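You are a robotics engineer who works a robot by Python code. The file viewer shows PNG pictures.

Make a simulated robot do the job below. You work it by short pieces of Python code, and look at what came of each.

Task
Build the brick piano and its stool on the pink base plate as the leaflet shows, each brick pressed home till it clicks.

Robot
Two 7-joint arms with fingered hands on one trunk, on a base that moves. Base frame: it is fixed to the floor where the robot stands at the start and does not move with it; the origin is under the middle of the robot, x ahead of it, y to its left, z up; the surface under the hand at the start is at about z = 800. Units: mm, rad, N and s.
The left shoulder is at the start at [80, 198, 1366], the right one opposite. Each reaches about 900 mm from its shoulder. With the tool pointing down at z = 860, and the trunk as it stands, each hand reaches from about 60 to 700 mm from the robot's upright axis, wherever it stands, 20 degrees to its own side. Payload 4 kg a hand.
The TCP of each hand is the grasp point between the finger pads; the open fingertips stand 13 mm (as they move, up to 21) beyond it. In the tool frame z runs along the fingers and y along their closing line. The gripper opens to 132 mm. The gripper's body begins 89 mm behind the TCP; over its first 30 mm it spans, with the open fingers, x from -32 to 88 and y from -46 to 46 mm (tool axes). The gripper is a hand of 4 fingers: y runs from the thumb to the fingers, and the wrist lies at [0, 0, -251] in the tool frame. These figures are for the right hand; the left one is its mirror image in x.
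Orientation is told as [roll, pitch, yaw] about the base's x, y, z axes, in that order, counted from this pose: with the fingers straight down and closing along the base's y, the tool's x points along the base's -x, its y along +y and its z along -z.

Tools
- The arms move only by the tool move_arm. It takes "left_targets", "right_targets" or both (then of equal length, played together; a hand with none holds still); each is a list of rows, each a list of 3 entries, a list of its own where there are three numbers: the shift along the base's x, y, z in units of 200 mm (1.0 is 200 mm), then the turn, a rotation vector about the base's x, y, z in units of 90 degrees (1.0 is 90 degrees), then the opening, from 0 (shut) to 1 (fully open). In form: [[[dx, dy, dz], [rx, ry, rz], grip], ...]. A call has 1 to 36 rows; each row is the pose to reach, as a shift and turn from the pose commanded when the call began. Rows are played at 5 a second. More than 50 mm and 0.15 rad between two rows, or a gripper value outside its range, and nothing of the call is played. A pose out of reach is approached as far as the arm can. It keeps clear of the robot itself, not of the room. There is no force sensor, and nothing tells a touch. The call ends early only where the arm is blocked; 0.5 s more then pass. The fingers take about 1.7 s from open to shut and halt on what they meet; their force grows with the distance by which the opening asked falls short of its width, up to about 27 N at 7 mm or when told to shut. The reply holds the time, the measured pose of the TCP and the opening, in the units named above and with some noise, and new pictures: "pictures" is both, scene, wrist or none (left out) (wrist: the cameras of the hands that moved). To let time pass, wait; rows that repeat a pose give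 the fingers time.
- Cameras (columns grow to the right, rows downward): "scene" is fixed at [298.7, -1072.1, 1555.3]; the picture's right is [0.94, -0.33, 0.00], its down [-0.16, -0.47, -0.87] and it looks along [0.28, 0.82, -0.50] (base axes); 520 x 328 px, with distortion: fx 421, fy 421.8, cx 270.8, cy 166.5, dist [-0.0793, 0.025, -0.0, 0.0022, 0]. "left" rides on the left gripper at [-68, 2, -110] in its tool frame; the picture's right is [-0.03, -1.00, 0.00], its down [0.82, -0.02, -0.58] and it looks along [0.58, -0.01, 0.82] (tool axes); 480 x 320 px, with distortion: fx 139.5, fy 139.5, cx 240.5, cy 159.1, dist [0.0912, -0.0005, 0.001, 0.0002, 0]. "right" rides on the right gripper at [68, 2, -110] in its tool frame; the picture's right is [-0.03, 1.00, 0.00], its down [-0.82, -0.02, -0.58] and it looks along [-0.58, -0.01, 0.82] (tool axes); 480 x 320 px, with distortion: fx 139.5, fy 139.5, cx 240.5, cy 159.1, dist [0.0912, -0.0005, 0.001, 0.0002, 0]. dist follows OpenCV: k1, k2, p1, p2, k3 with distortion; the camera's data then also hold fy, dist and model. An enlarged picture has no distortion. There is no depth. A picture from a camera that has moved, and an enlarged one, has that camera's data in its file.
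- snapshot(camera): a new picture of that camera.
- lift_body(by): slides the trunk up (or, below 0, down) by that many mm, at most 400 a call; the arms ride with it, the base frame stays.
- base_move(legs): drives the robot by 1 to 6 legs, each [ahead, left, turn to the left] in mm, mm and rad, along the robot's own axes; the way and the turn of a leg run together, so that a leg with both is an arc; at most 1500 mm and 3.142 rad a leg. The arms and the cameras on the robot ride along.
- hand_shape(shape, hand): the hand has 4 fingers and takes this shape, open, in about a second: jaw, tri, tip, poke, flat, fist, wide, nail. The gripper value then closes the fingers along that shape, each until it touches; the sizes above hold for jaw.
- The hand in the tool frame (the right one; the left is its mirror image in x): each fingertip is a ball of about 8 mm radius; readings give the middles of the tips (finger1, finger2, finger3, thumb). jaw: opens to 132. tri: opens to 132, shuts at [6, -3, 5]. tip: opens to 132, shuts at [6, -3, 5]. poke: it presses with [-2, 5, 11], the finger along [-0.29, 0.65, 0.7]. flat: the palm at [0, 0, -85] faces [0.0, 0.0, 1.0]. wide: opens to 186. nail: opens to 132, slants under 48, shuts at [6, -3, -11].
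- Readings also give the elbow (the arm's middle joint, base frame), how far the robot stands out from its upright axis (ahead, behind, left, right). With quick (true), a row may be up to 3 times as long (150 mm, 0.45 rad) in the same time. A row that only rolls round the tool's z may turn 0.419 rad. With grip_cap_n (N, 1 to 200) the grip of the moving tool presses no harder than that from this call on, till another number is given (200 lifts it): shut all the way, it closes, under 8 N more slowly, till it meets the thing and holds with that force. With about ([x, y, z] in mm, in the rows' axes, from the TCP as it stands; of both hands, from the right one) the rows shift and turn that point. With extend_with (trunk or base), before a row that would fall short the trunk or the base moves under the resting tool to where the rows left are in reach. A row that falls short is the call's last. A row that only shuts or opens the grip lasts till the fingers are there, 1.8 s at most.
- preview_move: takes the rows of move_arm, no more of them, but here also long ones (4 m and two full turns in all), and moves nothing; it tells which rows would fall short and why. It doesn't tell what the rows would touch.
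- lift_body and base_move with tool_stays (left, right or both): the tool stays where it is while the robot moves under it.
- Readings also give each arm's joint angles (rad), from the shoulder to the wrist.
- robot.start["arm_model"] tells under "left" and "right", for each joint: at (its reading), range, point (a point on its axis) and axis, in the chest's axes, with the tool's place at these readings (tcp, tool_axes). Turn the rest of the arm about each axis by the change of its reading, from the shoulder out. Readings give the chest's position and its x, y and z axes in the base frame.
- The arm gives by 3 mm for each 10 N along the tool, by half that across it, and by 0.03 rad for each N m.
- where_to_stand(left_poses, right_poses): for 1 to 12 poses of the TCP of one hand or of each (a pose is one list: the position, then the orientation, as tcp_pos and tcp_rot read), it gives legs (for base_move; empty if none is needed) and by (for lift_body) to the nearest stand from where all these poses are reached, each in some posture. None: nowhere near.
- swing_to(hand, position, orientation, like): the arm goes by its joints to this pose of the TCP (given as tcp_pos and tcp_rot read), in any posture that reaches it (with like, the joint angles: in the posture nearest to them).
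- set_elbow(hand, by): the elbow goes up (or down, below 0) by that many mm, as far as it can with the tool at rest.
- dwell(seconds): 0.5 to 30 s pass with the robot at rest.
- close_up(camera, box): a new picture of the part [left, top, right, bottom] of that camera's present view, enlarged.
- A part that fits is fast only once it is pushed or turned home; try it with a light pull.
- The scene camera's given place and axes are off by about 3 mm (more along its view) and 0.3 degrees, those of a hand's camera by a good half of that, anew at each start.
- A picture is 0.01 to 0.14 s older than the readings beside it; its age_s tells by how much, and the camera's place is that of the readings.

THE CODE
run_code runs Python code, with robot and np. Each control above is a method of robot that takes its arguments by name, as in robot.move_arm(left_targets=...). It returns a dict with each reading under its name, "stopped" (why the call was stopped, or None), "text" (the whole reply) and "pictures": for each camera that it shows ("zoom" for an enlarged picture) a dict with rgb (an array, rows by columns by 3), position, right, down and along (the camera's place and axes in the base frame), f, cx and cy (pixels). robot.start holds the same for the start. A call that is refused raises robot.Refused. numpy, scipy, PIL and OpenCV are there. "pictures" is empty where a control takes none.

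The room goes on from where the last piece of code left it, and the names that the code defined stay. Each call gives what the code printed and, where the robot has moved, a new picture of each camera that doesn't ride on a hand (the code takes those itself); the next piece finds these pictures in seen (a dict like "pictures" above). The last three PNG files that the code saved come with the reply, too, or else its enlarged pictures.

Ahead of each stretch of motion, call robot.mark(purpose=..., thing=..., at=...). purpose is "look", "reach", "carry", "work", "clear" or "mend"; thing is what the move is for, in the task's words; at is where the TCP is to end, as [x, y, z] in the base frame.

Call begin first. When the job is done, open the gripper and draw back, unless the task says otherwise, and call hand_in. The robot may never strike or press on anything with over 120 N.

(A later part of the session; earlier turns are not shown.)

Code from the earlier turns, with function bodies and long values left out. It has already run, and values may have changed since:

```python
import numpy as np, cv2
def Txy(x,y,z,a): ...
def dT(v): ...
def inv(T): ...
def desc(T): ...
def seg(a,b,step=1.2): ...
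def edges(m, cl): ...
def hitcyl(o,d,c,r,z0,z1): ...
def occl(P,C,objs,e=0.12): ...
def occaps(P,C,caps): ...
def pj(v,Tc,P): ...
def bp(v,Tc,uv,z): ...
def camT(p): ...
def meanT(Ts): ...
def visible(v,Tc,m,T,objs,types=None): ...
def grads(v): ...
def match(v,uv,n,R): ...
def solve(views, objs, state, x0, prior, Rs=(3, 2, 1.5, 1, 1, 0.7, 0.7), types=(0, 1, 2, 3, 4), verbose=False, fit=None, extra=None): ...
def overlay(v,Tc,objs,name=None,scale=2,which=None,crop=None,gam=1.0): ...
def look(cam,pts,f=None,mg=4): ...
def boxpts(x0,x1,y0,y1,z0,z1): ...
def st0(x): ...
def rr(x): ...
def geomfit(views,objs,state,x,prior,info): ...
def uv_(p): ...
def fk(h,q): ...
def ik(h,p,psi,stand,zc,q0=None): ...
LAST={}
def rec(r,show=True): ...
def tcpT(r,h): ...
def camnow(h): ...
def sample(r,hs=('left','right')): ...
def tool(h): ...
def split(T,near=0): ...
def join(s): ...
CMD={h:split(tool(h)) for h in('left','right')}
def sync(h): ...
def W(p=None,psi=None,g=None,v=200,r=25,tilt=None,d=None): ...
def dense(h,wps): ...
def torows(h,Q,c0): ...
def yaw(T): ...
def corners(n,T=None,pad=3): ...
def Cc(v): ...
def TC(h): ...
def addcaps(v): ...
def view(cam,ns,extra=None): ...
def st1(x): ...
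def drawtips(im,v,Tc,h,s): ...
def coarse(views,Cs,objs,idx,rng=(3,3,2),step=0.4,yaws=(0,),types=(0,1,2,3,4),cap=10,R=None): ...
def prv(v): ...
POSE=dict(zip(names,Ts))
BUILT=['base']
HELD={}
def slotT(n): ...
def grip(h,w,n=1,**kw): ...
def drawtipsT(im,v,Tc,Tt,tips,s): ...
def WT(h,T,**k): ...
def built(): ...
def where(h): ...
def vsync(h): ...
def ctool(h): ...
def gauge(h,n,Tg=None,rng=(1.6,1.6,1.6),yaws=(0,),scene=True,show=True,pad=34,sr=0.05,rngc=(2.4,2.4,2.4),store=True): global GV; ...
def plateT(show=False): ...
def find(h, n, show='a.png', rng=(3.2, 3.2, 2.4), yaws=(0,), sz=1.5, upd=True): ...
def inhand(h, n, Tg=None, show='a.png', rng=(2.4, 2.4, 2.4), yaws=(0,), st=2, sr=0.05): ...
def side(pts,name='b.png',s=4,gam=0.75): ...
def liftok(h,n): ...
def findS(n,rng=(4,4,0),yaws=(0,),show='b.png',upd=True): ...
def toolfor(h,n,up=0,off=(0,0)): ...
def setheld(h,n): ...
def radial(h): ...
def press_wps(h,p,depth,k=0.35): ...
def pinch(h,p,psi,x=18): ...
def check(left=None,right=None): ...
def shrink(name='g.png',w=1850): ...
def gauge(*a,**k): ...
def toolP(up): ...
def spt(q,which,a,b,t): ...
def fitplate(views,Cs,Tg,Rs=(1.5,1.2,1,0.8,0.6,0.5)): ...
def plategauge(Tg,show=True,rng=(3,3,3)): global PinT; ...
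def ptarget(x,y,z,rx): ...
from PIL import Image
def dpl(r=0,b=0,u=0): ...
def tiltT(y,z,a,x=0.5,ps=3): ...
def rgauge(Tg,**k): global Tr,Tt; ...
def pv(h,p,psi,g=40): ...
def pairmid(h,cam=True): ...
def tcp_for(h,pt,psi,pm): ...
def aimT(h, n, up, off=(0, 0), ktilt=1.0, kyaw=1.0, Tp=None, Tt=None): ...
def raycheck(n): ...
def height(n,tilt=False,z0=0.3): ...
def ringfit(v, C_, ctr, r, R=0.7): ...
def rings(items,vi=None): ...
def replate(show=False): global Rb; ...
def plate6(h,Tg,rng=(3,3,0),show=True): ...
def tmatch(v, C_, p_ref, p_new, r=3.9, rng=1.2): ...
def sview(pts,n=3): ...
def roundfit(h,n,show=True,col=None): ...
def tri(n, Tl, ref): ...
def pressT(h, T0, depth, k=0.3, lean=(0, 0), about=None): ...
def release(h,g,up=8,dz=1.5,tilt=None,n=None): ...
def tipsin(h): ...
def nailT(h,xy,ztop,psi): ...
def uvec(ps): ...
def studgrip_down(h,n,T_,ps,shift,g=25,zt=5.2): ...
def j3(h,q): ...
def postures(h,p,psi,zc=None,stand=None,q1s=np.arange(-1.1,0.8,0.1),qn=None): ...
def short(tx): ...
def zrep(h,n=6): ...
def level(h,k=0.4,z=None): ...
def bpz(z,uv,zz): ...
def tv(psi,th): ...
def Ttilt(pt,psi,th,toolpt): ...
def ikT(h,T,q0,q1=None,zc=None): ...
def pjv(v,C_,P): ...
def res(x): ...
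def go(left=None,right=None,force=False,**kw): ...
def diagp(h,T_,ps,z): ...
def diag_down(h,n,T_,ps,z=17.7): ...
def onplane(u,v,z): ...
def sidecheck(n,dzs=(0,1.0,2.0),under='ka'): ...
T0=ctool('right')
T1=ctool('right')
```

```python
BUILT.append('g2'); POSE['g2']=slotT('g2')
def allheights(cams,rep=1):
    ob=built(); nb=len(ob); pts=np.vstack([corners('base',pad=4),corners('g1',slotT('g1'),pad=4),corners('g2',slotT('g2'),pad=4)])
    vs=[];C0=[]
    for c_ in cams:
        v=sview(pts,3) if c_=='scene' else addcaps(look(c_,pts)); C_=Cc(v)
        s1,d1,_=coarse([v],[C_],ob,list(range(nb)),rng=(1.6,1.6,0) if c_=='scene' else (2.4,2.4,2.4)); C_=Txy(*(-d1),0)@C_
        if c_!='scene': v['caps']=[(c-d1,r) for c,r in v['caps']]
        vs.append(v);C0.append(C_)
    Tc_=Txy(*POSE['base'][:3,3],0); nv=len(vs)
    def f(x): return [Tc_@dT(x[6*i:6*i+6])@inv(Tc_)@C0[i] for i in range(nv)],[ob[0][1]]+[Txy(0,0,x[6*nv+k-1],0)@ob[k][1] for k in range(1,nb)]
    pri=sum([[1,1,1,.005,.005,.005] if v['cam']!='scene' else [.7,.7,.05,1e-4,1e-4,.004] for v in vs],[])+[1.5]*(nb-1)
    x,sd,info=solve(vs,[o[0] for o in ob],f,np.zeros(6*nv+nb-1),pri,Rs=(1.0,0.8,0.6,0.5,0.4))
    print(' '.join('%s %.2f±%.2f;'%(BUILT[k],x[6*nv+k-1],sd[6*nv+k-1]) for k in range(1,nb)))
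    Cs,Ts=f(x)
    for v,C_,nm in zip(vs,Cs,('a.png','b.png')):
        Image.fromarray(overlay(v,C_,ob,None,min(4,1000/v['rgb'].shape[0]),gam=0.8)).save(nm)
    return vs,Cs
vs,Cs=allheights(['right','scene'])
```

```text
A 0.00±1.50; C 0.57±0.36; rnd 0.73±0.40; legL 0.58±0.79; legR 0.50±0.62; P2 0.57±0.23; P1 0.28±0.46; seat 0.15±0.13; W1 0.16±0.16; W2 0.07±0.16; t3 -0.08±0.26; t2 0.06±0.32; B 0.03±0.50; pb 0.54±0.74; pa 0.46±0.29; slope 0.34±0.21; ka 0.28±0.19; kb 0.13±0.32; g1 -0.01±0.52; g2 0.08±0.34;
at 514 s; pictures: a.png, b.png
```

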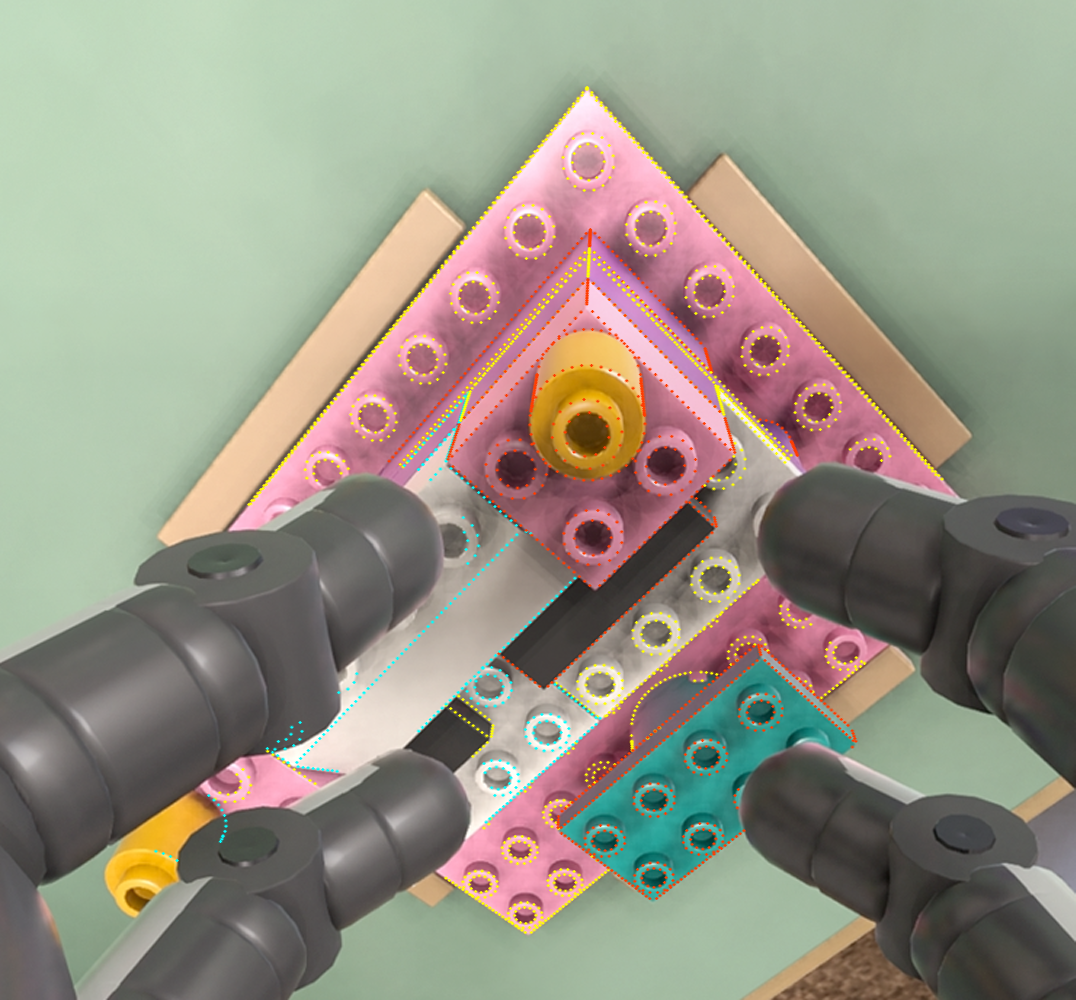

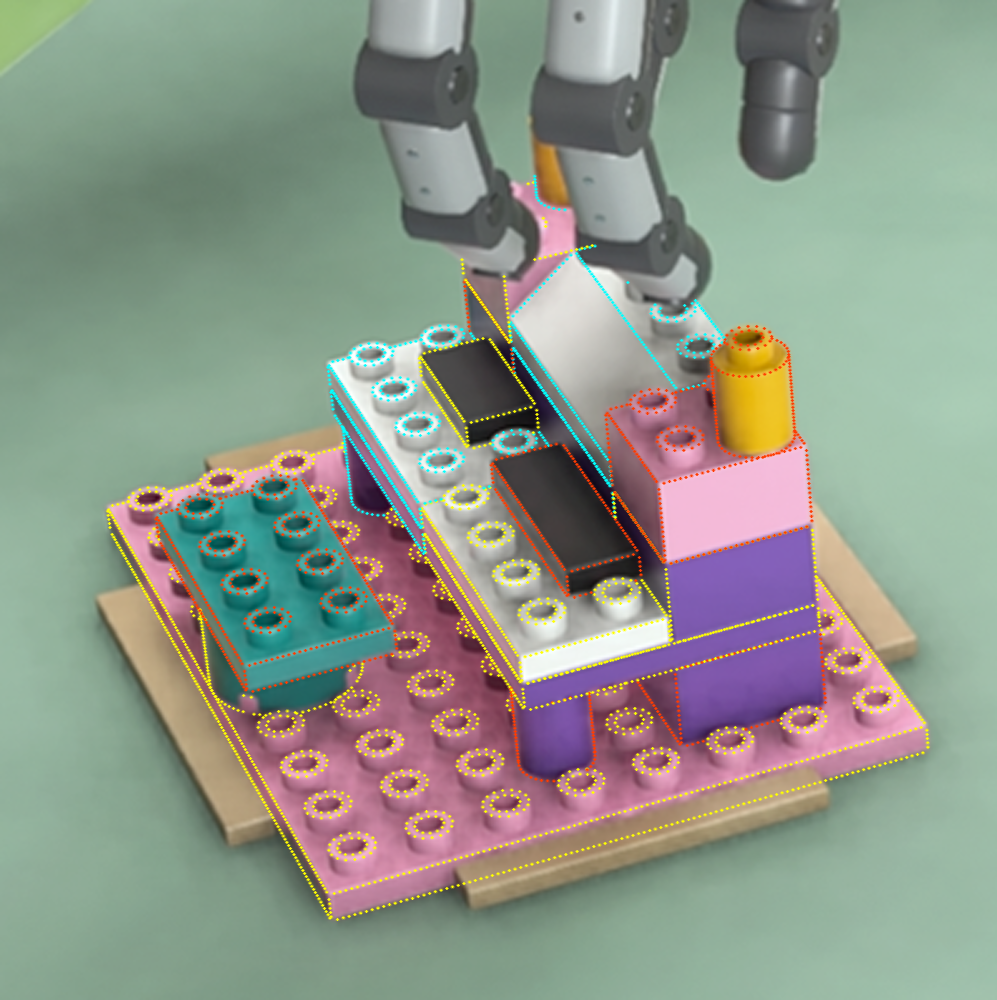

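```python
robot.mark(purpose='clear', thing='brick piano', at=[625.,-215.,995.])
c=CMD['right'][:3].copy()
go(right=[W([c[0]+8,c[1]-14,968],r=20,v=150),W([625,-215,995],psi=125,g=132,tilt=[0,0])],left=[W(CMD['left'][:3].copy(),g=132)])
replate()
vs,Cs=allheights(['scene'])
v=vs[0]; Image.fromarray(v['rgb']).resize((v['rgb'].shape[1]*3,v['rgb'].shape[0]*3),Image.LANCZOS).save('b.png')
print(LAST['left_width'],LAST['right_width'])
```

```text
left t=516.8 rows 10 at [646.53 289.66 934.47] psi 60.23 tilt [0.04 0.02] | err [ 1.53 -0.34 -0.53] mm [0.04 0.02 0.23] deg | w 131.2 elbow [360.4, 184.0, 1116.2]
right t=516.8 rows 10 at [ 624.3  -214.56  996.04] psi 124.92 tilt [ 0.19 -0.07] | err [-0.7   0.44  1.04] mm [ 0.19 -0.07 -0.08] deg | w 124.6 elbow [331.9, -256.4, 1139.0]
plate moved [-0.   -0.04] deg -0.01 score 0.91 vs home p=[0.60 0.13 0.00] rpy=[0.00 0.00 -0.10]
A 0.00±1.50; C 0.63±0.36; rnd 0.61±0.51; legL 0.57±0.79; legR 0.56±0.62; P2 0.54±0.23; P1 0.26±0.46; seat 0.10±0.17; W1 0.25±0.20; W2 0.10±0.20; t3 0.18±0.32; t2 0.01±0.35; B -0.01±0.52; pb 0.53±0.73; pa 0.41±0.31; slope 0.11±0.21; ka 0.30±0.23; kb 0.07±0.24; g1 -0.17±0.38; g2 -0.22±0.36;
131.2 124.6
at 517 s; pictures: scene, a.png, b.png
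```

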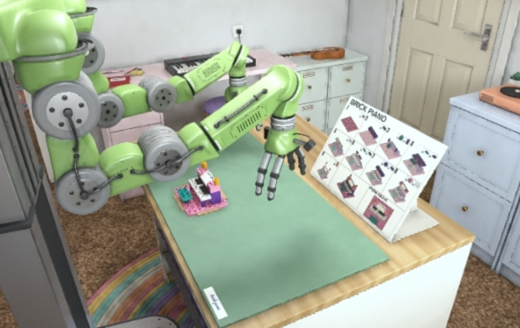

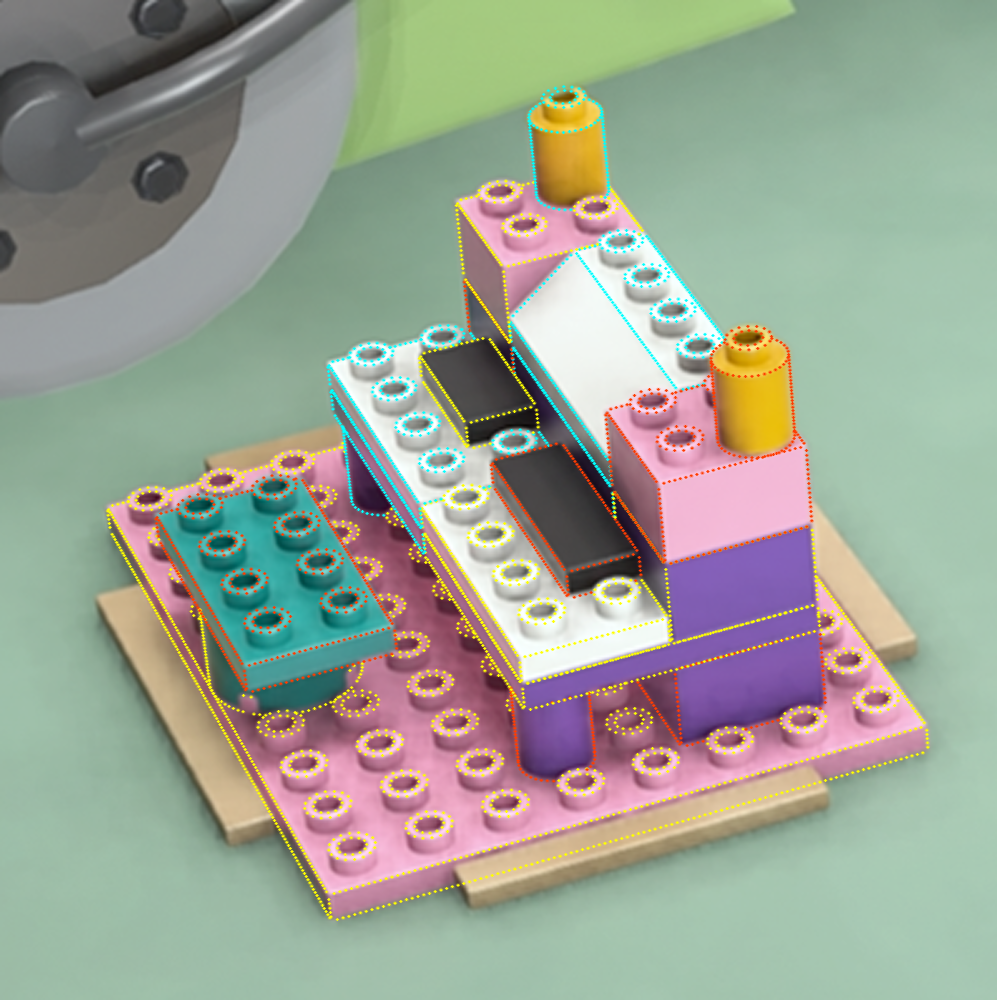

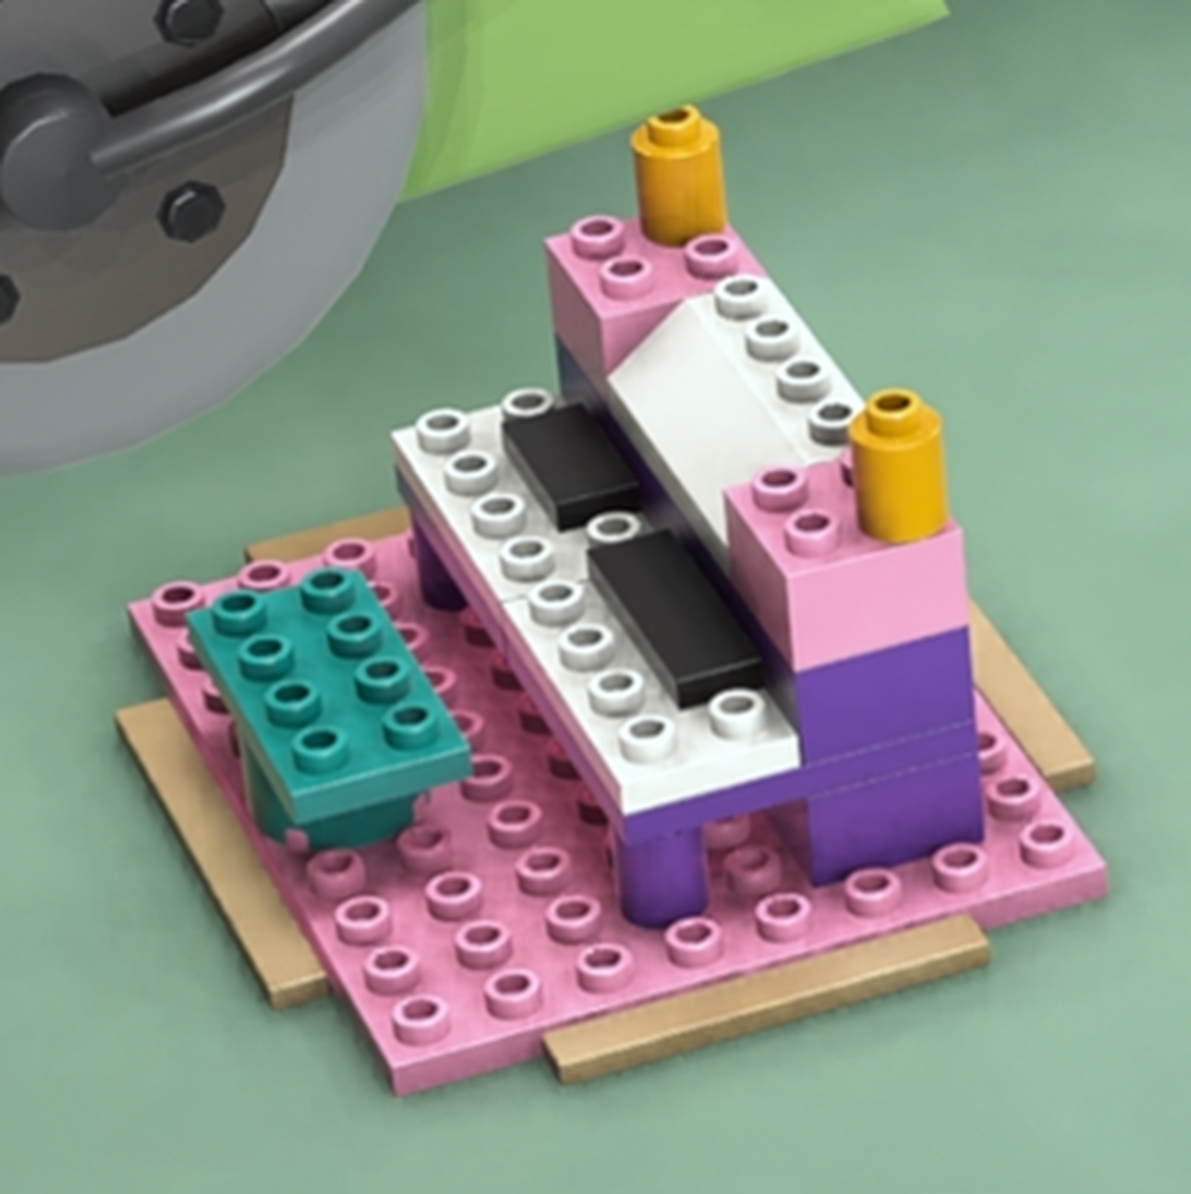

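Request:
hand_in()

```text
Handed in.
```

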